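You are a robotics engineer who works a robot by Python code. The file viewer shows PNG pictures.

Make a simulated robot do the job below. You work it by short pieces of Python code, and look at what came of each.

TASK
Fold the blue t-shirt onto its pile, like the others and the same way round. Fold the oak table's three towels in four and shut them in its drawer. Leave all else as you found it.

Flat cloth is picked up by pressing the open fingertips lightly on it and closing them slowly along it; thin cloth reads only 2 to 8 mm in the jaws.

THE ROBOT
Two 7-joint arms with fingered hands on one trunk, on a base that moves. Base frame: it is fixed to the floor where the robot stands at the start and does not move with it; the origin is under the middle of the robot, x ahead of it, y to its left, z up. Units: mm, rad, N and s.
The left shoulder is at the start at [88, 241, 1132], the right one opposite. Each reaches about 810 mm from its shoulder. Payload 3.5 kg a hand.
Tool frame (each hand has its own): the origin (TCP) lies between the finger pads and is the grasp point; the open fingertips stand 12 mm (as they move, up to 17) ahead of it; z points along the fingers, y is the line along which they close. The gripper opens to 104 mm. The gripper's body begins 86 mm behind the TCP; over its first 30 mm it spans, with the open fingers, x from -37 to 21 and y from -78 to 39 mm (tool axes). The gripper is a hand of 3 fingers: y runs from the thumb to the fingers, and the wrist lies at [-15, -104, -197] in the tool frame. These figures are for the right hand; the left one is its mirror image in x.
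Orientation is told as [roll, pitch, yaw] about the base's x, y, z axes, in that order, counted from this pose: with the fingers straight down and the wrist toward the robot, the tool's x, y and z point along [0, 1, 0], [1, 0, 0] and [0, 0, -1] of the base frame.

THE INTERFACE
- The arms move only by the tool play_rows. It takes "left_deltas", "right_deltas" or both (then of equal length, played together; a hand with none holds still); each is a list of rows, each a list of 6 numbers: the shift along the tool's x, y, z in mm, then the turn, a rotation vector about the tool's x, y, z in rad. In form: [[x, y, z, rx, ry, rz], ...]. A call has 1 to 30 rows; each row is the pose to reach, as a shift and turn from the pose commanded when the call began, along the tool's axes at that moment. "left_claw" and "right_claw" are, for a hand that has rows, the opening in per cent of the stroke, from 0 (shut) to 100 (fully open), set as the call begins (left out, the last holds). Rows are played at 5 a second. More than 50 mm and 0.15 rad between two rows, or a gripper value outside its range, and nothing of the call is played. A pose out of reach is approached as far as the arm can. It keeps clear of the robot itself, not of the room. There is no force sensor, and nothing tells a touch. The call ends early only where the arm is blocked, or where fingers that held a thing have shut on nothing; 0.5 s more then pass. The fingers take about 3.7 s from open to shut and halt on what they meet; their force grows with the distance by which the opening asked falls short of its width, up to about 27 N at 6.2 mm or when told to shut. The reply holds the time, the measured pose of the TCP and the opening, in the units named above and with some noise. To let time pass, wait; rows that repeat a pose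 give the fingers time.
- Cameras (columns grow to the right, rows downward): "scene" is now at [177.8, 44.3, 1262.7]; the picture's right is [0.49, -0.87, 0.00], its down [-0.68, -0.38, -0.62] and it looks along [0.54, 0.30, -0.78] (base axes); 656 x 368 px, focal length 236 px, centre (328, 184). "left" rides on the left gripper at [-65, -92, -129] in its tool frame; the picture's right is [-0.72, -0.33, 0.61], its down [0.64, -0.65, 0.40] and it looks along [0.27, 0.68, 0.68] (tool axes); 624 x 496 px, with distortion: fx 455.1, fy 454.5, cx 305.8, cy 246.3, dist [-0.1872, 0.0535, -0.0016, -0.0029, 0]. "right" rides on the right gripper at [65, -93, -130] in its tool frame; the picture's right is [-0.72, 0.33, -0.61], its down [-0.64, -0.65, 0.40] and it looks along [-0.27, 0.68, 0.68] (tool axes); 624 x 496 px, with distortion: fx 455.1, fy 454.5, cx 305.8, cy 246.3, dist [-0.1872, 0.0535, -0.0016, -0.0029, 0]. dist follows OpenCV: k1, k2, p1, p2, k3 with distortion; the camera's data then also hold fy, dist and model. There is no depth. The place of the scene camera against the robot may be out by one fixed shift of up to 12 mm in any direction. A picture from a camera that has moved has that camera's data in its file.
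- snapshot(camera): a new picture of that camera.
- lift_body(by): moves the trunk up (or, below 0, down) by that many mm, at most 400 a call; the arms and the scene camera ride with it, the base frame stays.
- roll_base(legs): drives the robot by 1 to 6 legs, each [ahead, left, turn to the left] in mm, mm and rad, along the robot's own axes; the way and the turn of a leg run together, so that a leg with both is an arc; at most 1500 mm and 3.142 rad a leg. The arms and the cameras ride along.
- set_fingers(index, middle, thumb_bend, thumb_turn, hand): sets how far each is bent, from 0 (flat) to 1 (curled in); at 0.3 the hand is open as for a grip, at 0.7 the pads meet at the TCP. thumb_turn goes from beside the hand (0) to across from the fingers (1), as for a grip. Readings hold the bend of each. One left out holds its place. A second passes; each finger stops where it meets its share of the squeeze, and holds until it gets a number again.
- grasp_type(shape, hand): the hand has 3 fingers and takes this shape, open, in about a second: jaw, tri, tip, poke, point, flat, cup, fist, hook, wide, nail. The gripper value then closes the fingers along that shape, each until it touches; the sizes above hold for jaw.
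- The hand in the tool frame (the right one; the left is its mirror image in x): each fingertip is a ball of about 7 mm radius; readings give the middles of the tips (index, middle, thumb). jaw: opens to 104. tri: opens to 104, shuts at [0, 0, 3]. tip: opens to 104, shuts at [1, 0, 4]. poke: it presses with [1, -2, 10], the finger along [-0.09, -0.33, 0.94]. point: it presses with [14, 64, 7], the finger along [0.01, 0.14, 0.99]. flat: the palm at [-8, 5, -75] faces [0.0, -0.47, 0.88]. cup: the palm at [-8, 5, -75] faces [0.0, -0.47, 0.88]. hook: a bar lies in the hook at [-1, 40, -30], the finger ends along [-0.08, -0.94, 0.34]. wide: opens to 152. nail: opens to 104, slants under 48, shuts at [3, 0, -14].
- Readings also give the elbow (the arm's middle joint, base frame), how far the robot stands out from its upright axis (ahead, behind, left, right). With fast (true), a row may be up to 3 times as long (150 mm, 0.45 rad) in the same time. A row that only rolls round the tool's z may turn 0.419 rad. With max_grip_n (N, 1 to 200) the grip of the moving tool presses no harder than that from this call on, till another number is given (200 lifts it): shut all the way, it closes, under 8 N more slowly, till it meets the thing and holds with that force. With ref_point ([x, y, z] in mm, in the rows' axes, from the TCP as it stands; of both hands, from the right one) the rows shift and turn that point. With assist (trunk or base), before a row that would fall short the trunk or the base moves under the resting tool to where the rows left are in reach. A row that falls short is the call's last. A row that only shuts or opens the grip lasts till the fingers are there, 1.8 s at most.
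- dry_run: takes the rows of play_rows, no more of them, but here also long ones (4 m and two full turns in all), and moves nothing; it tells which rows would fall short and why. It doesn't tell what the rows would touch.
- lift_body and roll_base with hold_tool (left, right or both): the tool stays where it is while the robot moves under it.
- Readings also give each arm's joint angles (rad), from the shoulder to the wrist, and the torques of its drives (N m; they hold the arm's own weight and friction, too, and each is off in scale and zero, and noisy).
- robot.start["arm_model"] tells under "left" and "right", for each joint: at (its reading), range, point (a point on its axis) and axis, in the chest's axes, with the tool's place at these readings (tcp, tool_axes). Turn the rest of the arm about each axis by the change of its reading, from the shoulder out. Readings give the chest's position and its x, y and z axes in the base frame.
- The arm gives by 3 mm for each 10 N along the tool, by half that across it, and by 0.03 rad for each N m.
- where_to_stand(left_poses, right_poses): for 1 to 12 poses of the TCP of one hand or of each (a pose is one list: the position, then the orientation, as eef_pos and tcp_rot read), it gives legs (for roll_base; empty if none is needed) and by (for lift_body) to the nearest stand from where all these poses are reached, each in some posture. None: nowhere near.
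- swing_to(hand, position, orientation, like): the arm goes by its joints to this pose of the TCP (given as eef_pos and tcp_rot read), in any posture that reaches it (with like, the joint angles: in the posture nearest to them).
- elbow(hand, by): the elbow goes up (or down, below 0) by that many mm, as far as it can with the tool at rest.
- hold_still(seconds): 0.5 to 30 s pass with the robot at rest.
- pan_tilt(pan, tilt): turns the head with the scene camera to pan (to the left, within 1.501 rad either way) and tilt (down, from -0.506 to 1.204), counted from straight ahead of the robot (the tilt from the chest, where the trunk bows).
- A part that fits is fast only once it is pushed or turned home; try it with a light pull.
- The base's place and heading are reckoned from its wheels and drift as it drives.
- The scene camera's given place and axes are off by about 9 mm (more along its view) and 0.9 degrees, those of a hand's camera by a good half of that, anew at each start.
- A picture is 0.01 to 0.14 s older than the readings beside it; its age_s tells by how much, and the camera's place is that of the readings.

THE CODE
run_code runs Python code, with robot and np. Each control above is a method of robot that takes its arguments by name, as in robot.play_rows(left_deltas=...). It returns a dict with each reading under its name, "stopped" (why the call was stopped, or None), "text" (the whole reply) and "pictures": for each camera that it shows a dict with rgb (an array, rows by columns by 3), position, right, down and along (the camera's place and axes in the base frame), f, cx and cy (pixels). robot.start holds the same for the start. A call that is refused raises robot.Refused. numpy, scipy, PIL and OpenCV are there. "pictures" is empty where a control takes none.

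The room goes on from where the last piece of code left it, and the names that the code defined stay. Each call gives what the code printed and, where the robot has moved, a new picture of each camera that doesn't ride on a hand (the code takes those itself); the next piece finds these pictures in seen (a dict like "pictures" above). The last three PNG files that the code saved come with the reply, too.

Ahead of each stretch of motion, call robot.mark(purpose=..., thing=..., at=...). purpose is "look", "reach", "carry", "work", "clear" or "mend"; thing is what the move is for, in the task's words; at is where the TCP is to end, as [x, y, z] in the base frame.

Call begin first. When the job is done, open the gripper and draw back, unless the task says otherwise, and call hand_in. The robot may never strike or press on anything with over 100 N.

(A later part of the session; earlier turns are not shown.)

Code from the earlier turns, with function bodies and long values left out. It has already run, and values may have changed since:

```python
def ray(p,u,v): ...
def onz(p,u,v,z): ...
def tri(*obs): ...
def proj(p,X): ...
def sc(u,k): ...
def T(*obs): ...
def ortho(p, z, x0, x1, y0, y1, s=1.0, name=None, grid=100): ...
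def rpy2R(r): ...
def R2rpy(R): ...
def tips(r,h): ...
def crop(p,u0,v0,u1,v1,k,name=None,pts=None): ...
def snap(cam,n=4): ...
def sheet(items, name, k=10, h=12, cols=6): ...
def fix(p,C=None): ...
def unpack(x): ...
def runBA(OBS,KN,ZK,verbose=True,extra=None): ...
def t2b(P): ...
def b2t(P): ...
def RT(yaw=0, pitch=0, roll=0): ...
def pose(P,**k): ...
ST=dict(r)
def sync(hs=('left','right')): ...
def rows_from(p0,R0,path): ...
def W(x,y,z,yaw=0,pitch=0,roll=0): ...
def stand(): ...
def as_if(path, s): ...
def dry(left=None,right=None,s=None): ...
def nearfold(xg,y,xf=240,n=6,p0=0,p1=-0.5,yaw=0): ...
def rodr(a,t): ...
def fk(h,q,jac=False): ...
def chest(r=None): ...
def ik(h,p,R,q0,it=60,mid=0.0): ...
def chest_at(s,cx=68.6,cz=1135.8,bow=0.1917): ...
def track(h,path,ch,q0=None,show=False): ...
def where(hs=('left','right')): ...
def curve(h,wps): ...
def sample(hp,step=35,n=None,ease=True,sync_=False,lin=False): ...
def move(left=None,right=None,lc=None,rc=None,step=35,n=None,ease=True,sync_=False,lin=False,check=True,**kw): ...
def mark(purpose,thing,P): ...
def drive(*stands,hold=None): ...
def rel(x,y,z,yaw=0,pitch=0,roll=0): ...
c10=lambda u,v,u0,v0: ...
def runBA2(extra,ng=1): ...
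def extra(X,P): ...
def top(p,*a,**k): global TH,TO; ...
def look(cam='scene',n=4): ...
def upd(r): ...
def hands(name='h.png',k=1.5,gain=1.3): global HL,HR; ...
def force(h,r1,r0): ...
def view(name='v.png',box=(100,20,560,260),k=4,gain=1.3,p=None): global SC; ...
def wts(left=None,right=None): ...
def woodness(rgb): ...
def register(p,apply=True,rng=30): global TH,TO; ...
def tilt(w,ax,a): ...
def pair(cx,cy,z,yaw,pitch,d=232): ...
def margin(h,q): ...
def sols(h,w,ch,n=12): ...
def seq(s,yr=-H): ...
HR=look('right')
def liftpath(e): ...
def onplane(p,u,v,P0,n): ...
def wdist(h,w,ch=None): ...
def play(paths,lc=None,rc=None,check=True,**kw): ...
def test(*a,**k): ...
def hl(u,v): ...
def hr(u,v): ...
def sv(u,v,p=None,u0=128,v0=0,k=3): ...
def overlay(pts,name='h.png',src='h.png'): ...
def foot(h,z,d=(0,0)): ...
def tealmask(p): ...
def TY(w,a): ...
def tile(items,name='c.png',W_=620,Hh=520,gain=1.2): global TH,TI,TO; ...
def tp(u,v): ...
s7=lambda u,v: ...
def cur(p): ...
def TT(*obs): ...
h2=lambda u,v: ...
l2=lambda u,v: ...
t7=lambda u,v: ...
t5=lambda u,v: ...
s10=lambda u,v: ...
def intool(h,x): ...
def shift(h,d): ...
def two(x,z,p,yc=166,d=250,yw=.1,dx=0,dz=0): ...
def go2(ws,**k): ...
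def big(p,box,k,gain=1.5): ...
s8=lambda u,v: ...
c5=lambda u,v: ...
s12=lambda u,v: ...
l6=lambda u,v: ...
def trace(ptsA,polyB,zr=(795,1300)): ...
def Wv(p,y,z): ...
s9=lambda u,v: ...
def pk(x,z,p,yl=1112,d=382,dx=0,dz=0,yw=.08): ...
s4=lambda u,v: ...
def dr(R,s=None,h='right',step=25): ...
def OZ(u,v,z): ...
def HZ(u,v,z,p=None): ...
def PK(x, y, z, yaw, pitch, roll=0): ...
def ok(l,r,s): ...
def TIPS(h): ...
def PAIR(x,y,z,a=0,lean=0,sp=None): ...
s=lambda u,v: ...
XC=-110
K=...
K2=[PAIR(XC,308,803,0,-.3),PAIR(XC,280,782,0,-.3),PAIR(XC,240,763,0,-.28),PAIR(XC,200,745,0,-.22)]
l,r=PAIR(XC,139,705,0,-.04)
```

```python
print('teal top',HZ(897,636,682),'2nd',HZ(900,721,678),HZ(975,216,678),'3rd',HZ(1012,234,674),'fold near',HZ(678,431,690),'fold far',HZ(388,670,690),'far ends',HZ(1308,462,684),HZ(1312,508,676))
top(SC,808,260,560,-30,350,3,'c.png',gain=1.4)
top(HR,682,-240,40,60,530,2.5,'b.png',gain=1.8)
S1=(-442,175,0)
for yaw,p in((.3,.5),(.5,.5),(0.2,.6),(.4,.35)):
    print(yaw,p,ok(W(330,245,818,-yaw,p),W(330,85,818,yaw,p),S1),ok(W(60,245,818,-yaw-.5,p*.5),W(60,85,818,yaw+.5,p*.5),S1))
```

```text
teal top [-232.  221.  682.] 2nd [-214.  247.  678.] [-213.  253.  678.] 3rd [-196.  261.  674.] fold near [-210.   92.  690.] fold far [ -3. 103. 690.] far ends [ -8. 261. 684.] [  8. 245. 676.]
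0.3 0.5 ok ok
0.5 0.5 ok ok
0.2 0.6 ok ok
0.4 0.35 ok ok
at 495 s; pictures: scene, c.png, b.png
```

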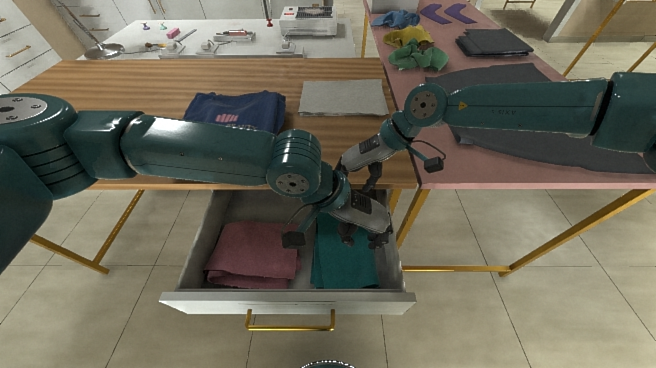

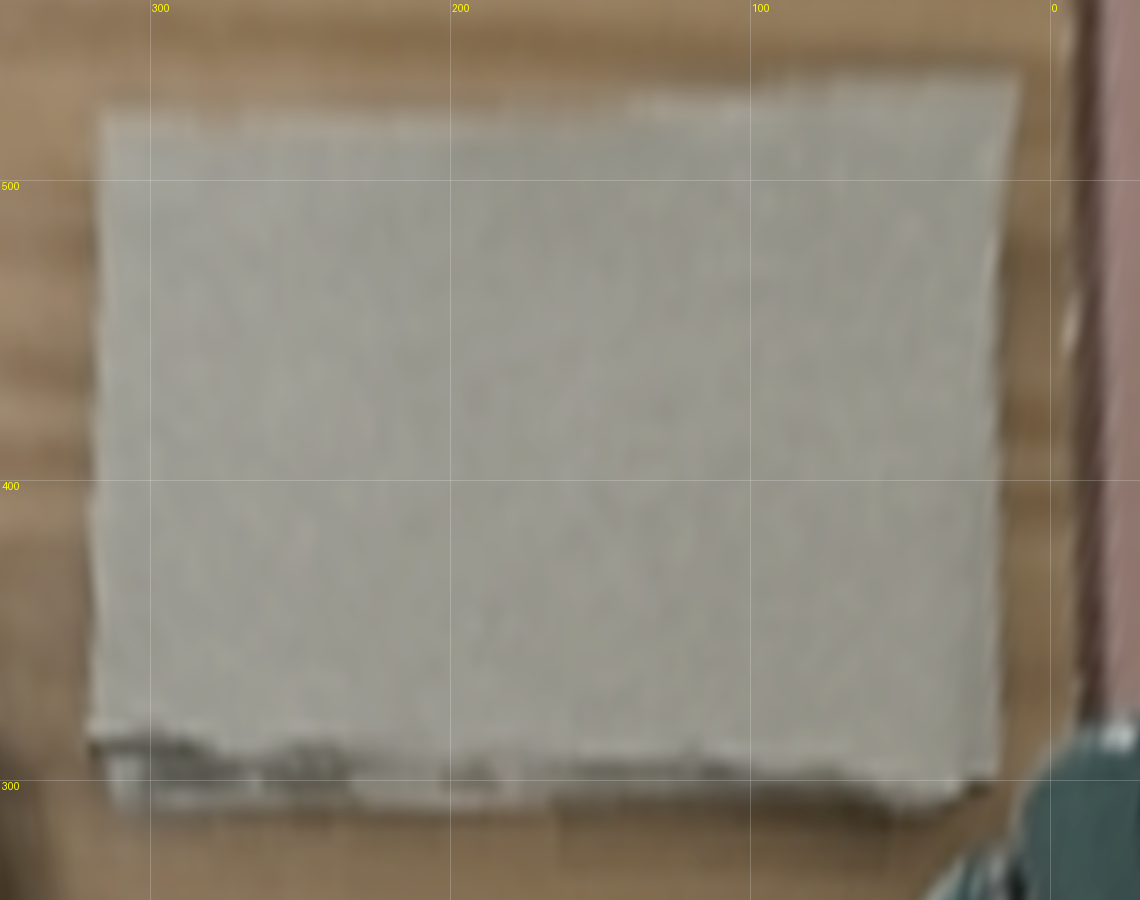

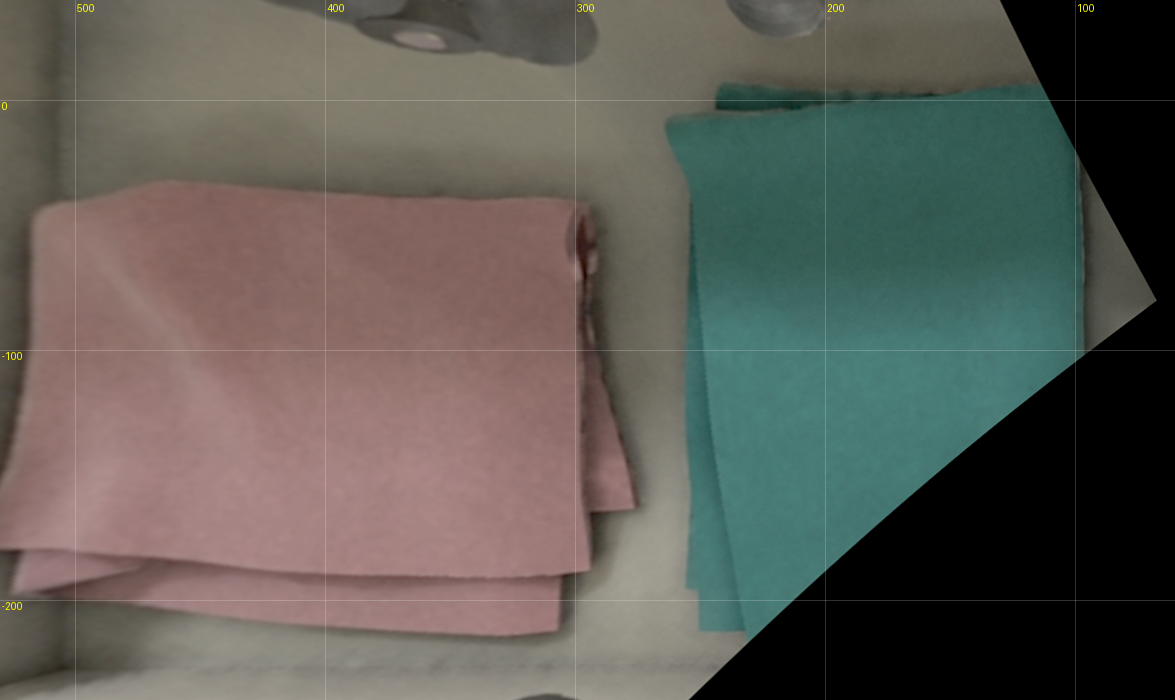

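```python
mark('reach','grey towel',[335,243,819])
r=drive((-444,170,0));print(r['stopped'])
view(box=(200,80,480,300),k=5);register(SC);sync();print(stand());where()
top(SC,808,260,560,-30,350,3,'c.png',gain=1.4)
move(left=[W(20,200,880,-1.2,.15),W(200,243,876,-.7,.38),W(333,243,836,-.5,.45)],right=[W(150,85,875,1.2,.15),W(262,90,866,.7,.38),W(333,93,836,.5,.45)],lc=0,rc=0,step=34,sync_=True)
where();B0=dict(ST);hands()
```

```text
stand [-447.574  170.489    0.005]
None
reg [2.238  2.3669 0.0041] {'far': (70, -0.7), 'near': (34, -0.1), 'left': (6, -3.9), 'right': (27, -0.3)}
[-449.7825  171.1638    0.0014]
left tcp [-56.8 106.  849.5] err [0. 0. 0.] rot err [0. 0. 0.] gap 25.0 tipz [845.7 845.9 846.9] q [ 1.67  0.33 -1.75  1.89  1.42 -0.76  0.01]
right tcp [ 75.  106.1 849.1] err [0. 0. 0.] rot err [0. 0. 0.] gap 25.0 tipz [844.9 845.5 846.4] q [ 1.83  0.52 -1.95  1.5  -0.96  0.75  2.22]
left tcp [333.1 242.8 836.5] err [ 0.1 -0.2  0.5] rot err [-0.002  0.002 -0.   ] gap 0.0 tipz [835.2 833.9 833. ] q [ 1.46  0.16 -1.55  0.6   1.6  -0.22 -0.2 ]
right tcp [332.9  93.3 836.3] err [-0.1  0.3  0.3] rot err [0.001 0.002 0.003] gap 0.0 tipz [834.6 834.3 832.5] q [ 1.58  0.18 -1.95  0.63 -0.89  0.1   2.67]
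at 500 s; pictures: scene, v.png, c.png, h.png
```

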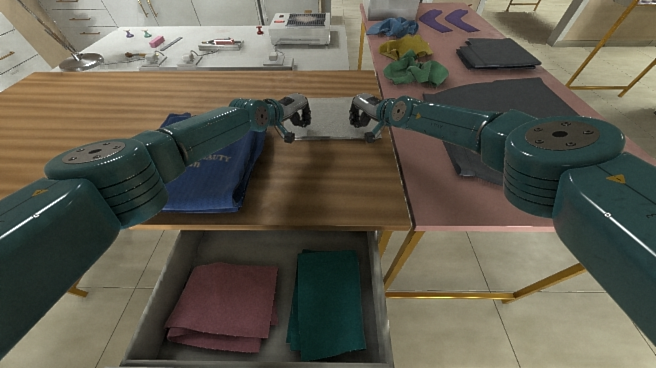

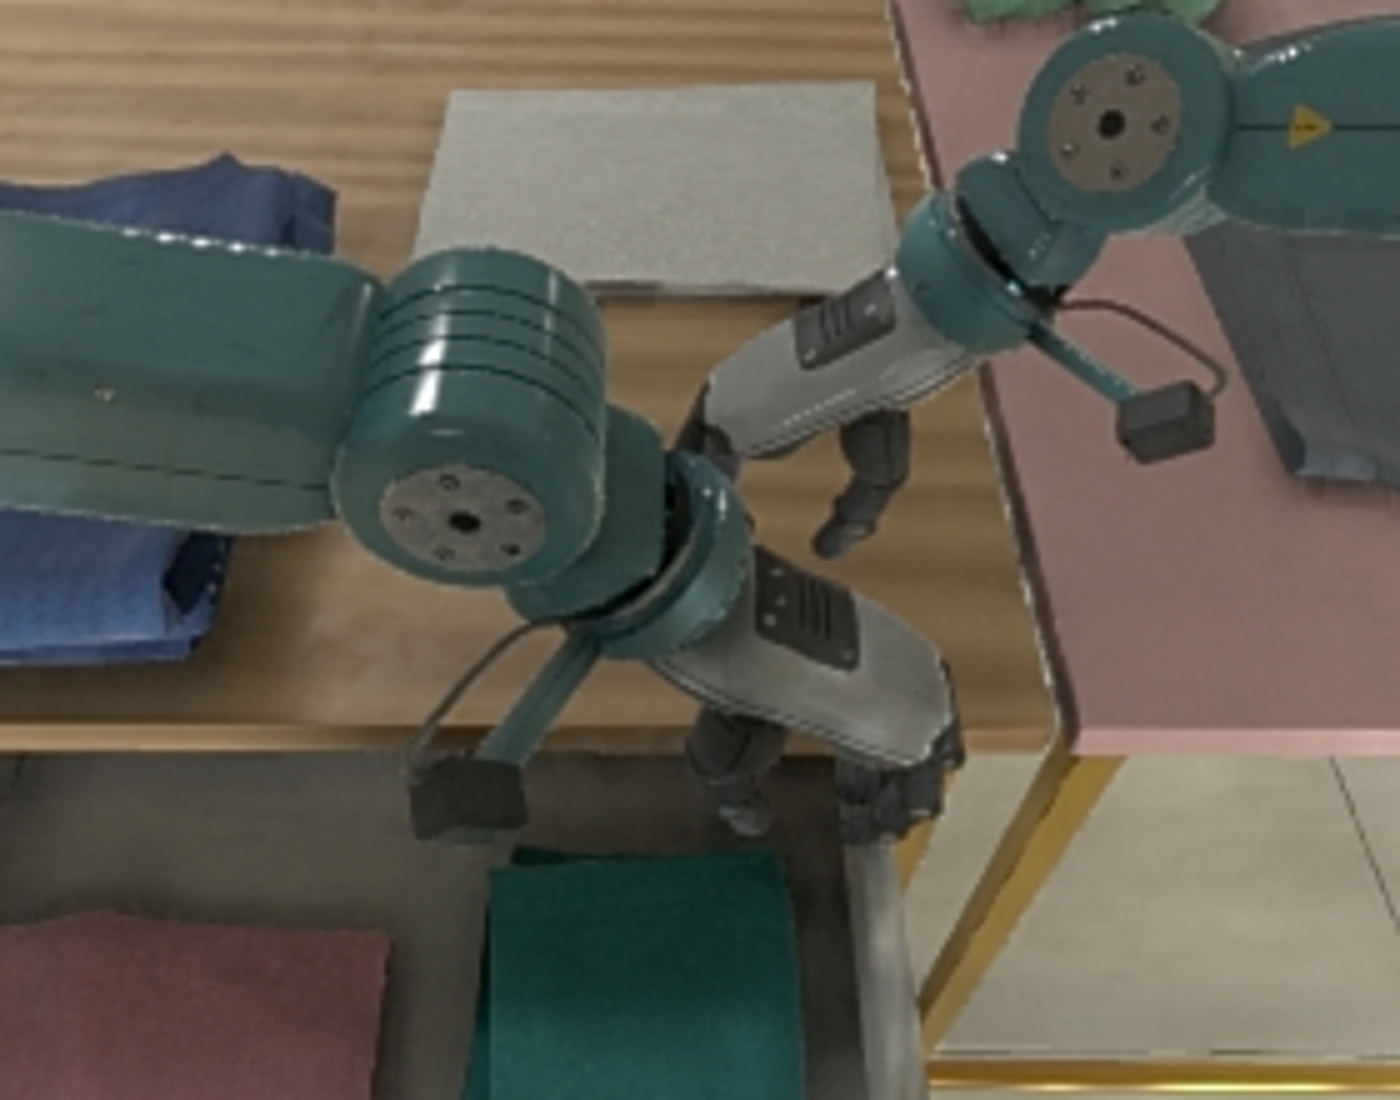

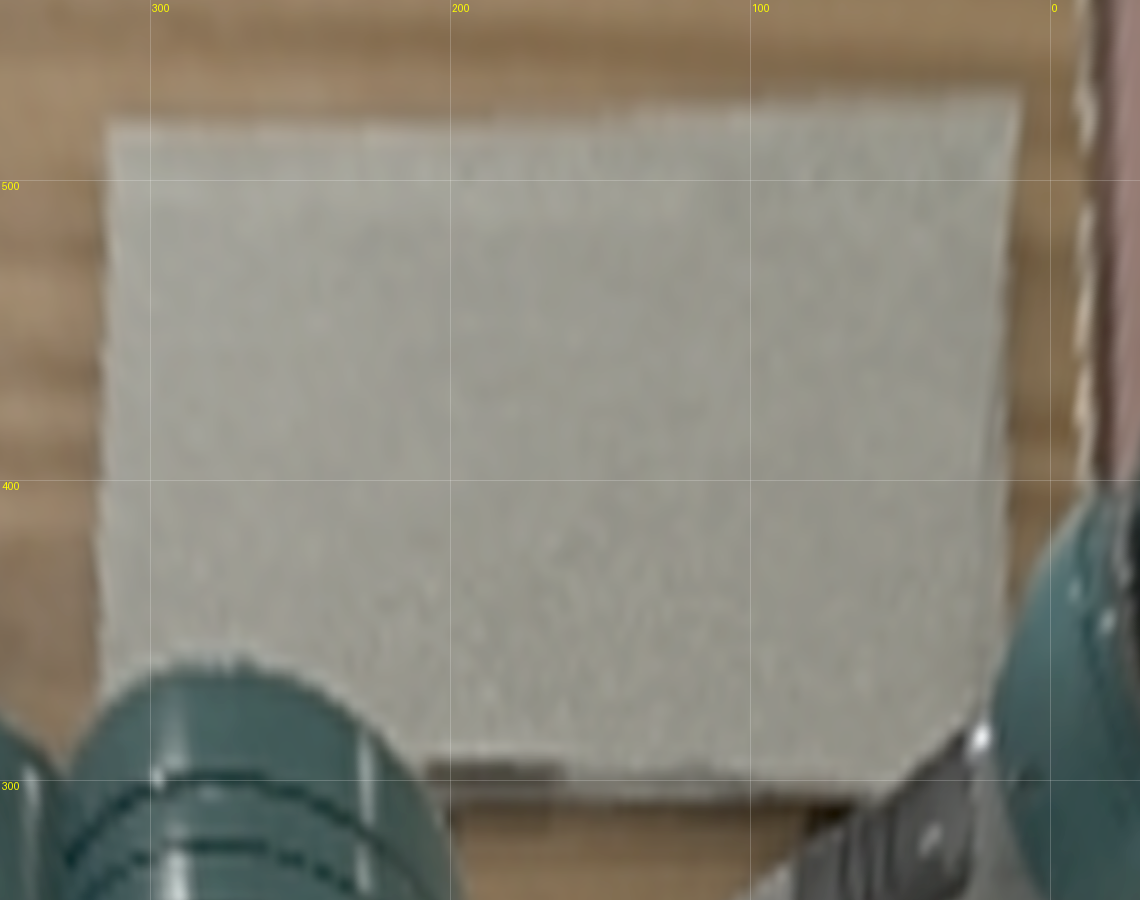

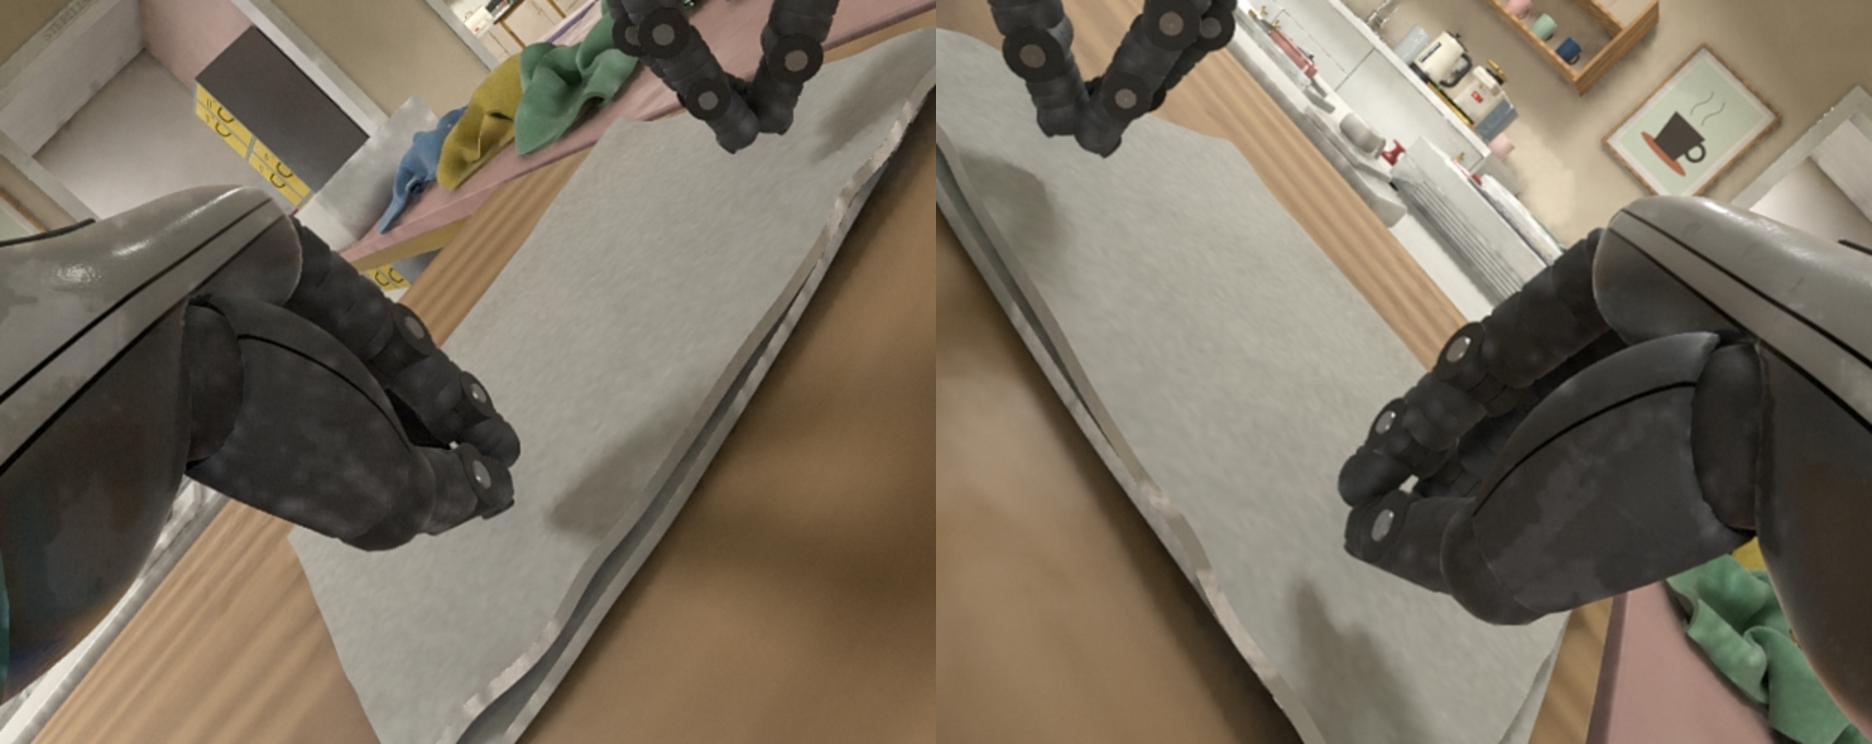

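```python
def DP(x,z,dy=0): return (W(x,243+dy,z,-.5,.45),W(x,93+dy,z,.5,.45))
go2([DP(335,816.5)],step=8)
where();print(force('left',ST,B0).round(1),force('right',ST,B0).round(1))
mark('work','grey towel',[66,243,817])
go2([DP(255,816.5)],step=18)
where();hands();view(box=(240,80,420,215),k=8)
```

```text
left tcp [335.2 242.4 817.4] err [ 0.2 -0.6  0.9] rot err [-0.002  0.002 -0.   ] gap 0.0 tipz [816.6 815.4 816.8] q [ 1.39  0.08 -1.34  0.43  1.76 -0.26 -0.59]
right tcp [334.7  92.4 817.3] err [-0.3 -0.6  0.8] rot err [0.001 0.    0.003] gap 0.0 tipz [814.  815.1 815.7] q [ 1.48  0.13 -1.73  0.49 -0.9   0.17  2.46]
[-6.4  2.2  1.3] [-2.6  0.6 -1.4]
left tcp [254.6 242.9 817. ] err [-0.4 -0.1  0.5] rot err [ 0.001  0.    -0.   ] gap 0.0 tipz [814.2 815.  818.8] q [ 1.25  0.44 -1.33  1.25  0.51 -0.44  0.71]
right tcp [255.1  92.6 817.6] err [ 0.1 -0.4  1.1] rot err [0.001 0.    0.003] gap 0.0 tipz [815.1 815.4 816. ] q [ 1.8   0.33 -2.34  1.27 -0.3  -0.34  2.37]
at 505 s; pictures: scene, h.png, v.png
```

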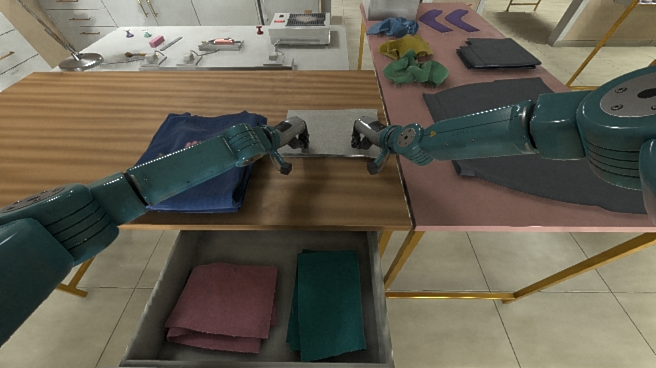

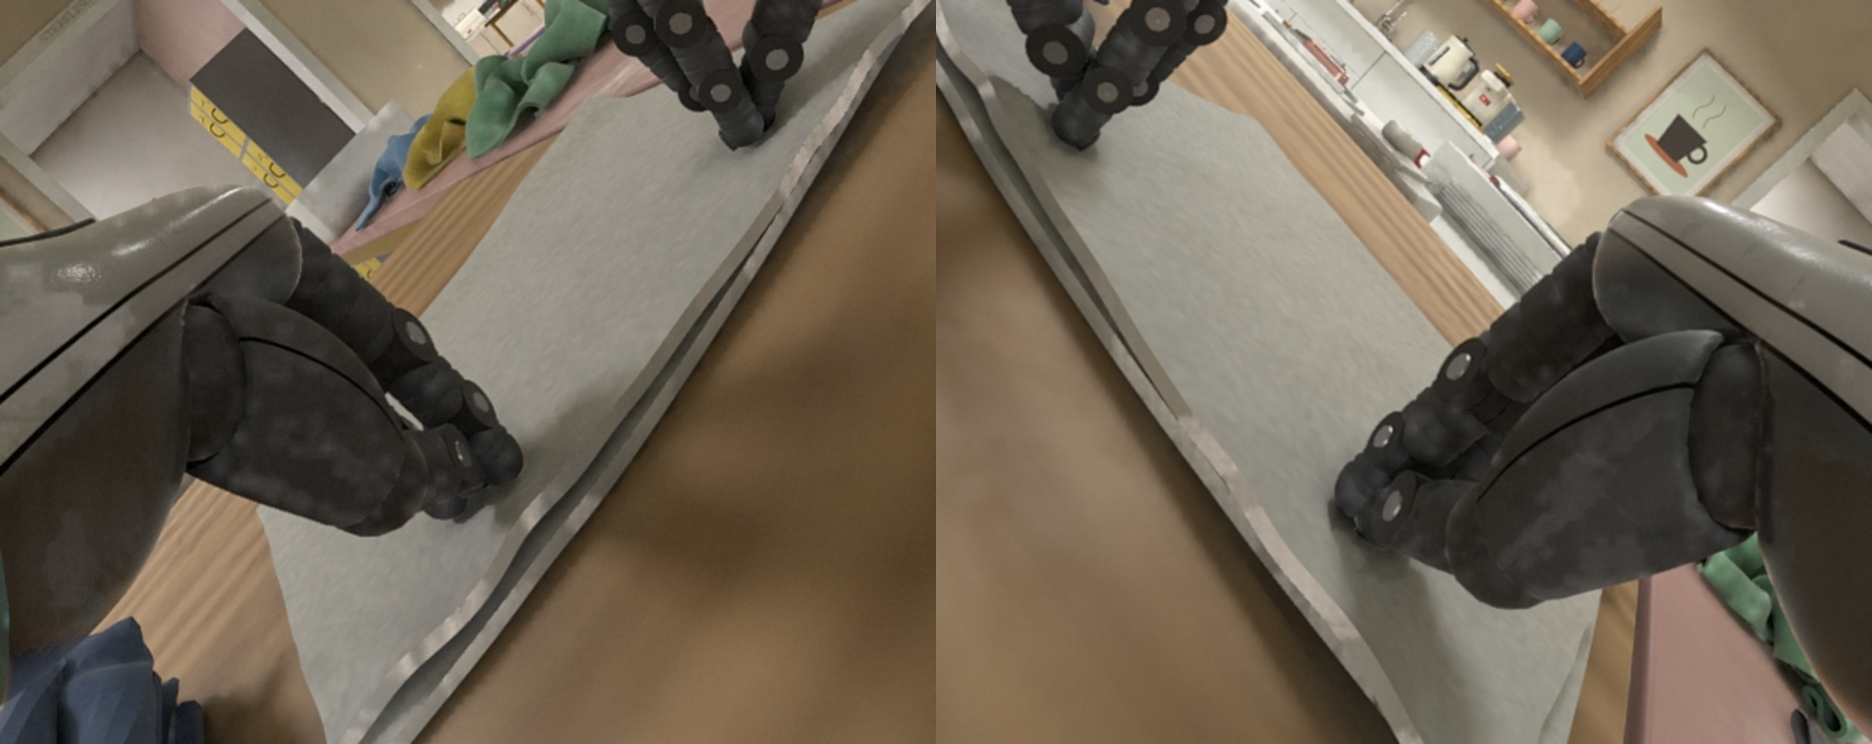

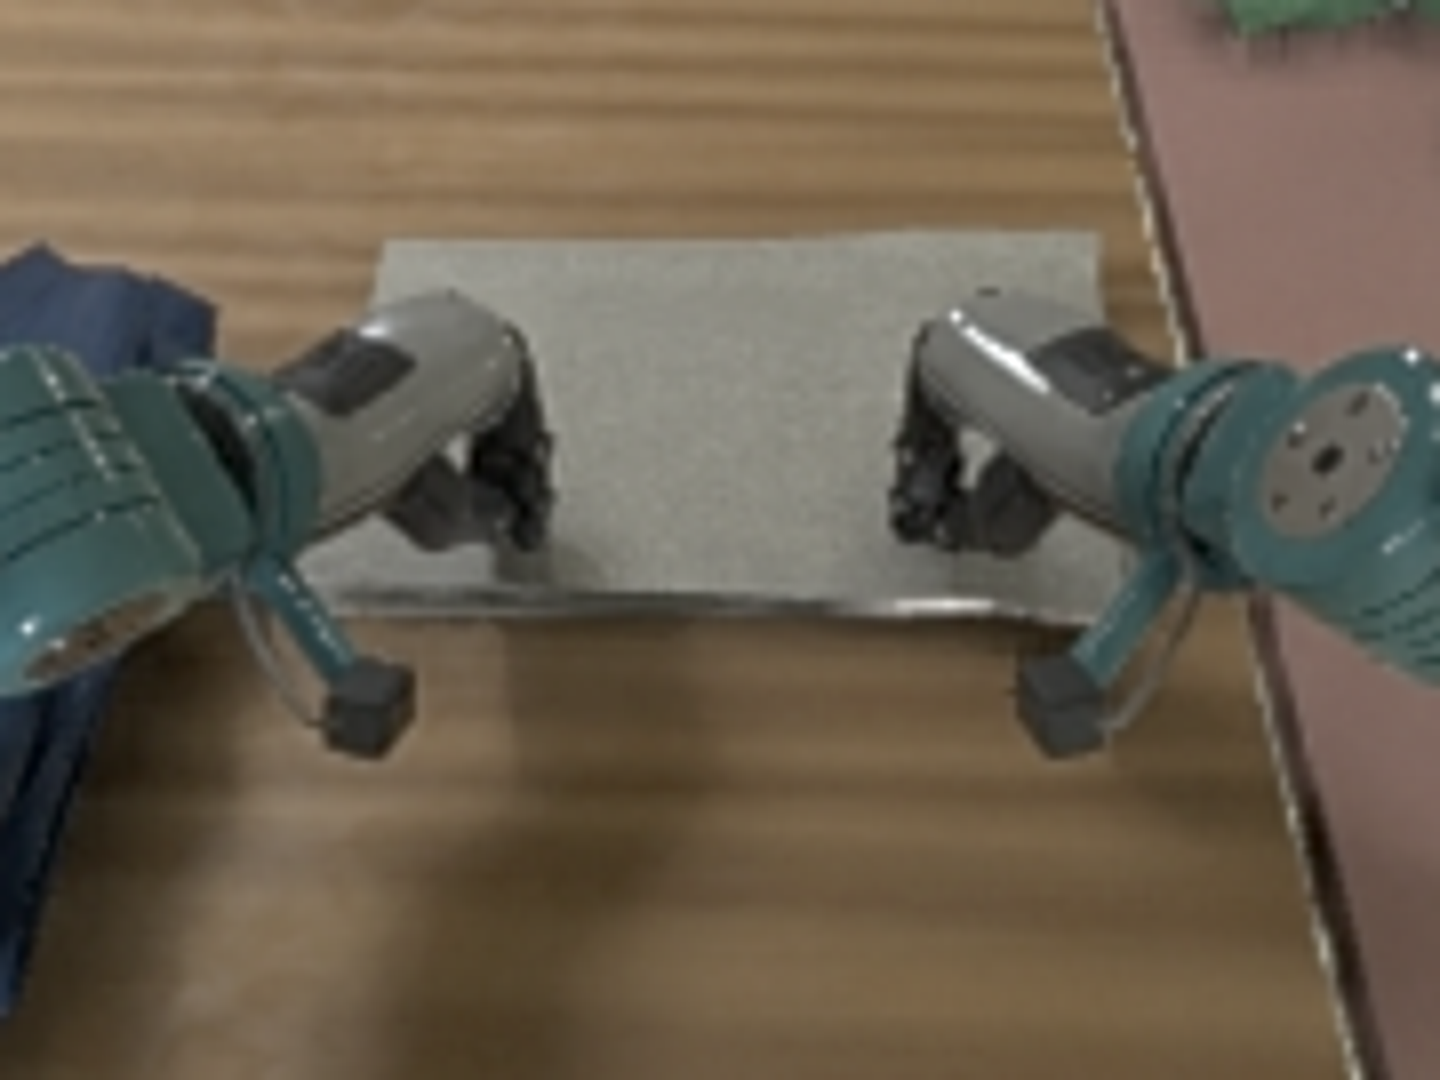

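```python
print(b2t(ST['left_elbow']).round(),b2t(ST['right_elbow']).round())
if b2t(ST['left_elbow'])[2]>950 or b2t(ST['left_elbow'])[0]<-60:
    go2([DP(52,816.5)],step=24)
    where();print(b2t(ST['left_elbow']).round())
    mark('reach','grey towel',[55,168,816])
    move(left=[W(52,243,845,-.55,.42),W(45,225,872,-1.0,.22),W(52,185,862,-1.5,.03)],right=[W(54,93,845,.55,.42),W(120,95,872,1.0,.22),W(180,140,862,1.48,.03)],step=25,sync_=True,lc=60,rc=60)
    where();hands();view(box=(240,110,420,245),k=8);top(SC,808,-20,280,-30,350,3,'c.png',gain=1.4)
```

```text
[-109.  517.  998.] [ -66. -147. 1122.]
left tcp [ 51.9 242.9 816.3] err [-0.1 -0.1 -0.2] rot err [ 0.  0. -0.] gap 0.0 tipz [813.5 814.3 817.7] q [ 0.81  0.74 -1.17  2.15 -0.   -0.9   1.  ]
right tcp [ 51.8  92.9 817.1] err [-0.2 -0.1  0.6] rot err [0.001 0.    0.003] gap 0.0 tipz [814.6 814.9 815.5] q [ 1.65  0.72 -2.15  2.16 -0.21 -0.96  1.84]
[-214.  598.  943.]
left tcp [ 51.3 185.  861.8] err [-0.7  0.  -0.2] rot err [-0.001  0.003 -0.001] gap 63.6 tipz [858.7 859.2 857.8] q [ 1.48  0.5  -1.42  1.63  1.61 -0.97 -0.48]
right tcp [180.  139.6 863.1] err [ 0.  -0.4  1.1] rot err [-0.005 -0.004  0.001] gap 60.8 tipz [860.1 860.3 858.2] q [ 1.89  0.1  -2.34  0.79 -0.18  0.89  1.76]
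at 515 s; pictures: scene, h.png, v.png, c.png
```

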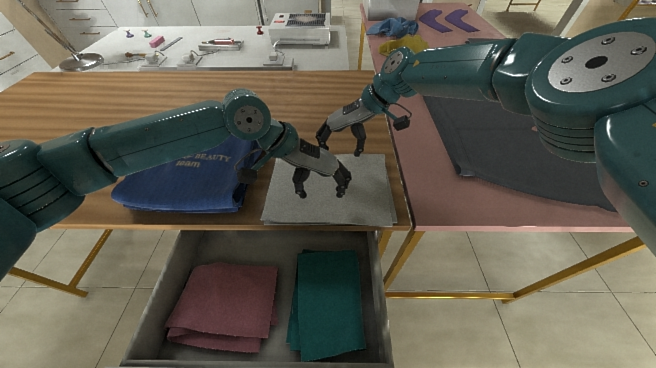

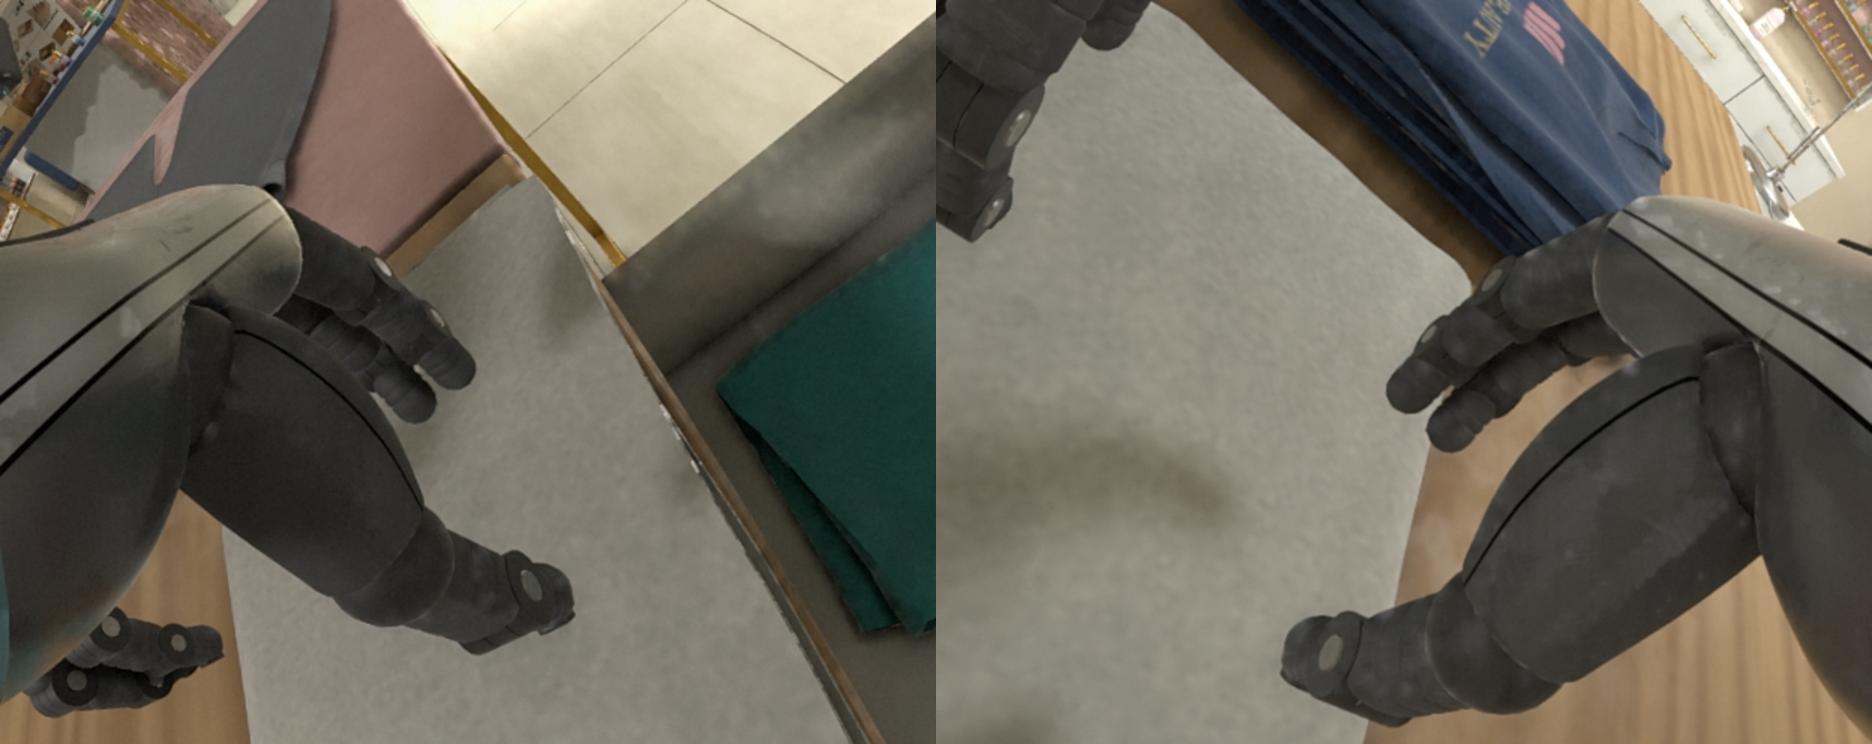

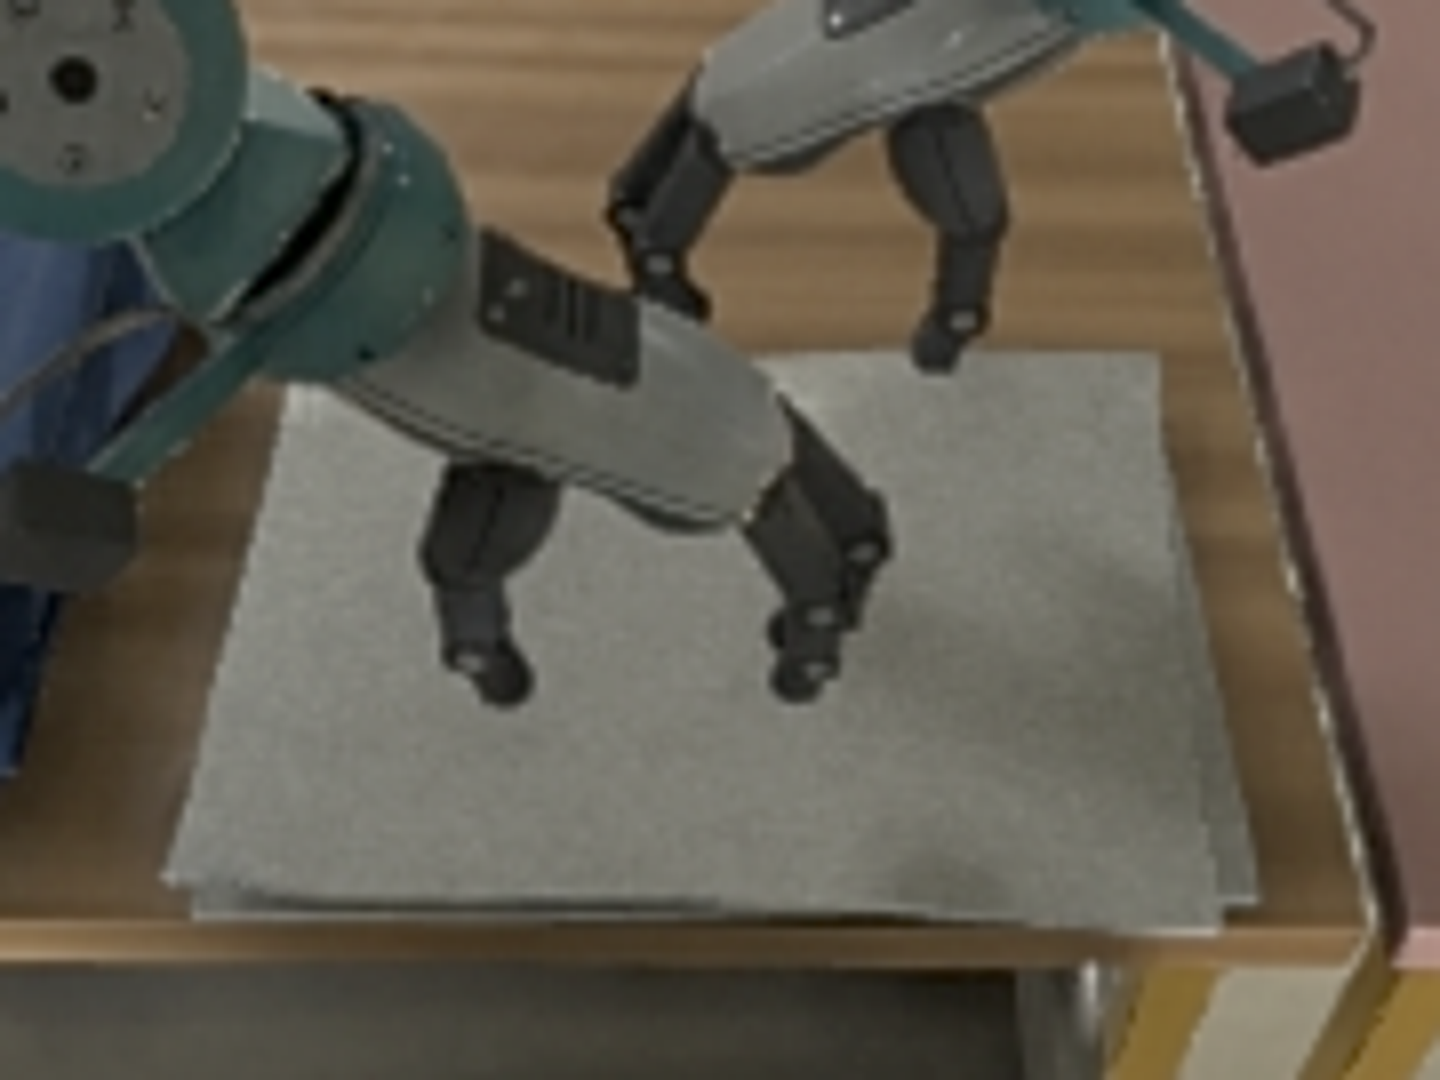

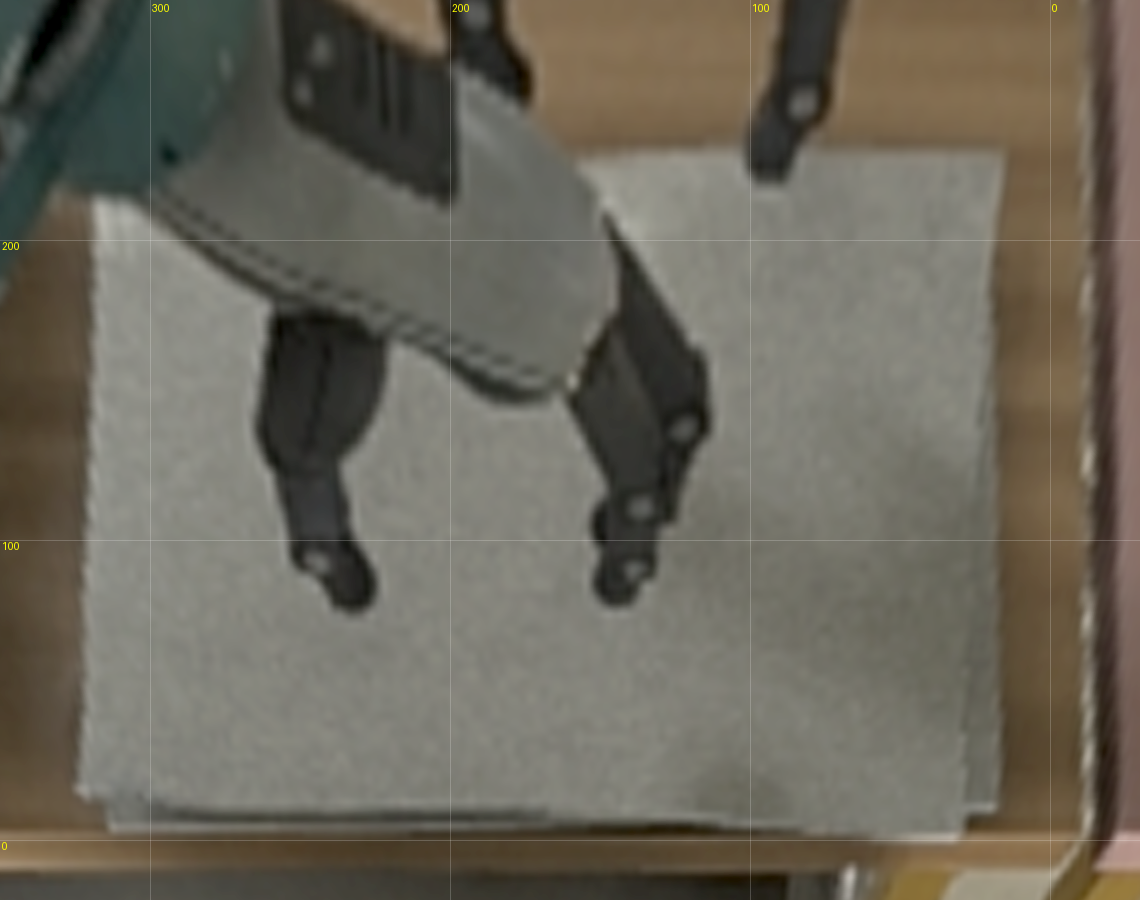

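```python
SP=134
l,r=PAIR(112,169.5,829,-.02,0)
move(left=[l],right=[r],lc=67,rc=67,step=16)
l,r=PAIR(112,169.5,815.8,-.02,0)
B0=dict(ST)
move(left=[l],right=[r],n=3)
where();print(TIPS('left'),TIPS('right'))
mark('work','grey towel',[45,171,816])
l,r=PAIR(112,169.5,815.3,-.02,0)
move(left=[l],right=[r],lc=0,rc=0,n=13)
where();print(TIPS('left'),TIPS('right'));hands();view(box=(240,120,420,255),k=8)
```

```text
left tcp [ 44.6 170.  817.6] err [-0.4 -0.8  1.8] rot err [-0.002  0.005 -0.001] gap 70.6 tipz [813.3 814.3 814.1] q [ 1.42  0.42 -1.46  1.53  1.6  -0.96 -0.61]
right tcp [178.9 168.  817.7] err [-0.  -0.1  1.9] rot err [-0.004 -0.005 -0.002] gap 67.1 tipz [814.4 814.2 814.9] q [ 1.67 -0.05 -2.13  0.44 -0.42  1.04  1.74]
[array([-5.7, 42.3,  4.3]), array([11.4, 42.2,  3.3]), array([  0.2, -43.1,   3.5])] [array([ 5.3, 41.3,  3.3]), array([-10.6,  42.1,   3.5]), array([  0. , -42.6,   2.8])]
left tcp [ 45.5 169.2 818.6] err [ 0.5 -1.6  3.3] rot err [-0.002  0.009 -0.003] gap 0.0 tipz [813.5 814.2 814.2] q [ 1.42  0.42 -1.46  1.53  1.6  -0.96 -0.61]
right tcp [178.4 168.6 818.2] err [-0.6  0.5  2.9] rot err [-0.004 -0.004 -0.002] gap 0.0 tipz [813.7 814.6 815.1] q [ 1.64 -0.04 -1.99  0.44 -0.58  1.06  1.78]
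[array([-5.8,  6. ,  5.1]), array([9. , 7.5, 4.4]), array([ -0.3, -13.6,   4.4])] [array([6.2, 4.9, 4.5]), array([-9.1,  4. ,  3.6]), array([  0.5, -15.3,   3.1])]
at 523 s; pictures: scene, h.png, v.png
```

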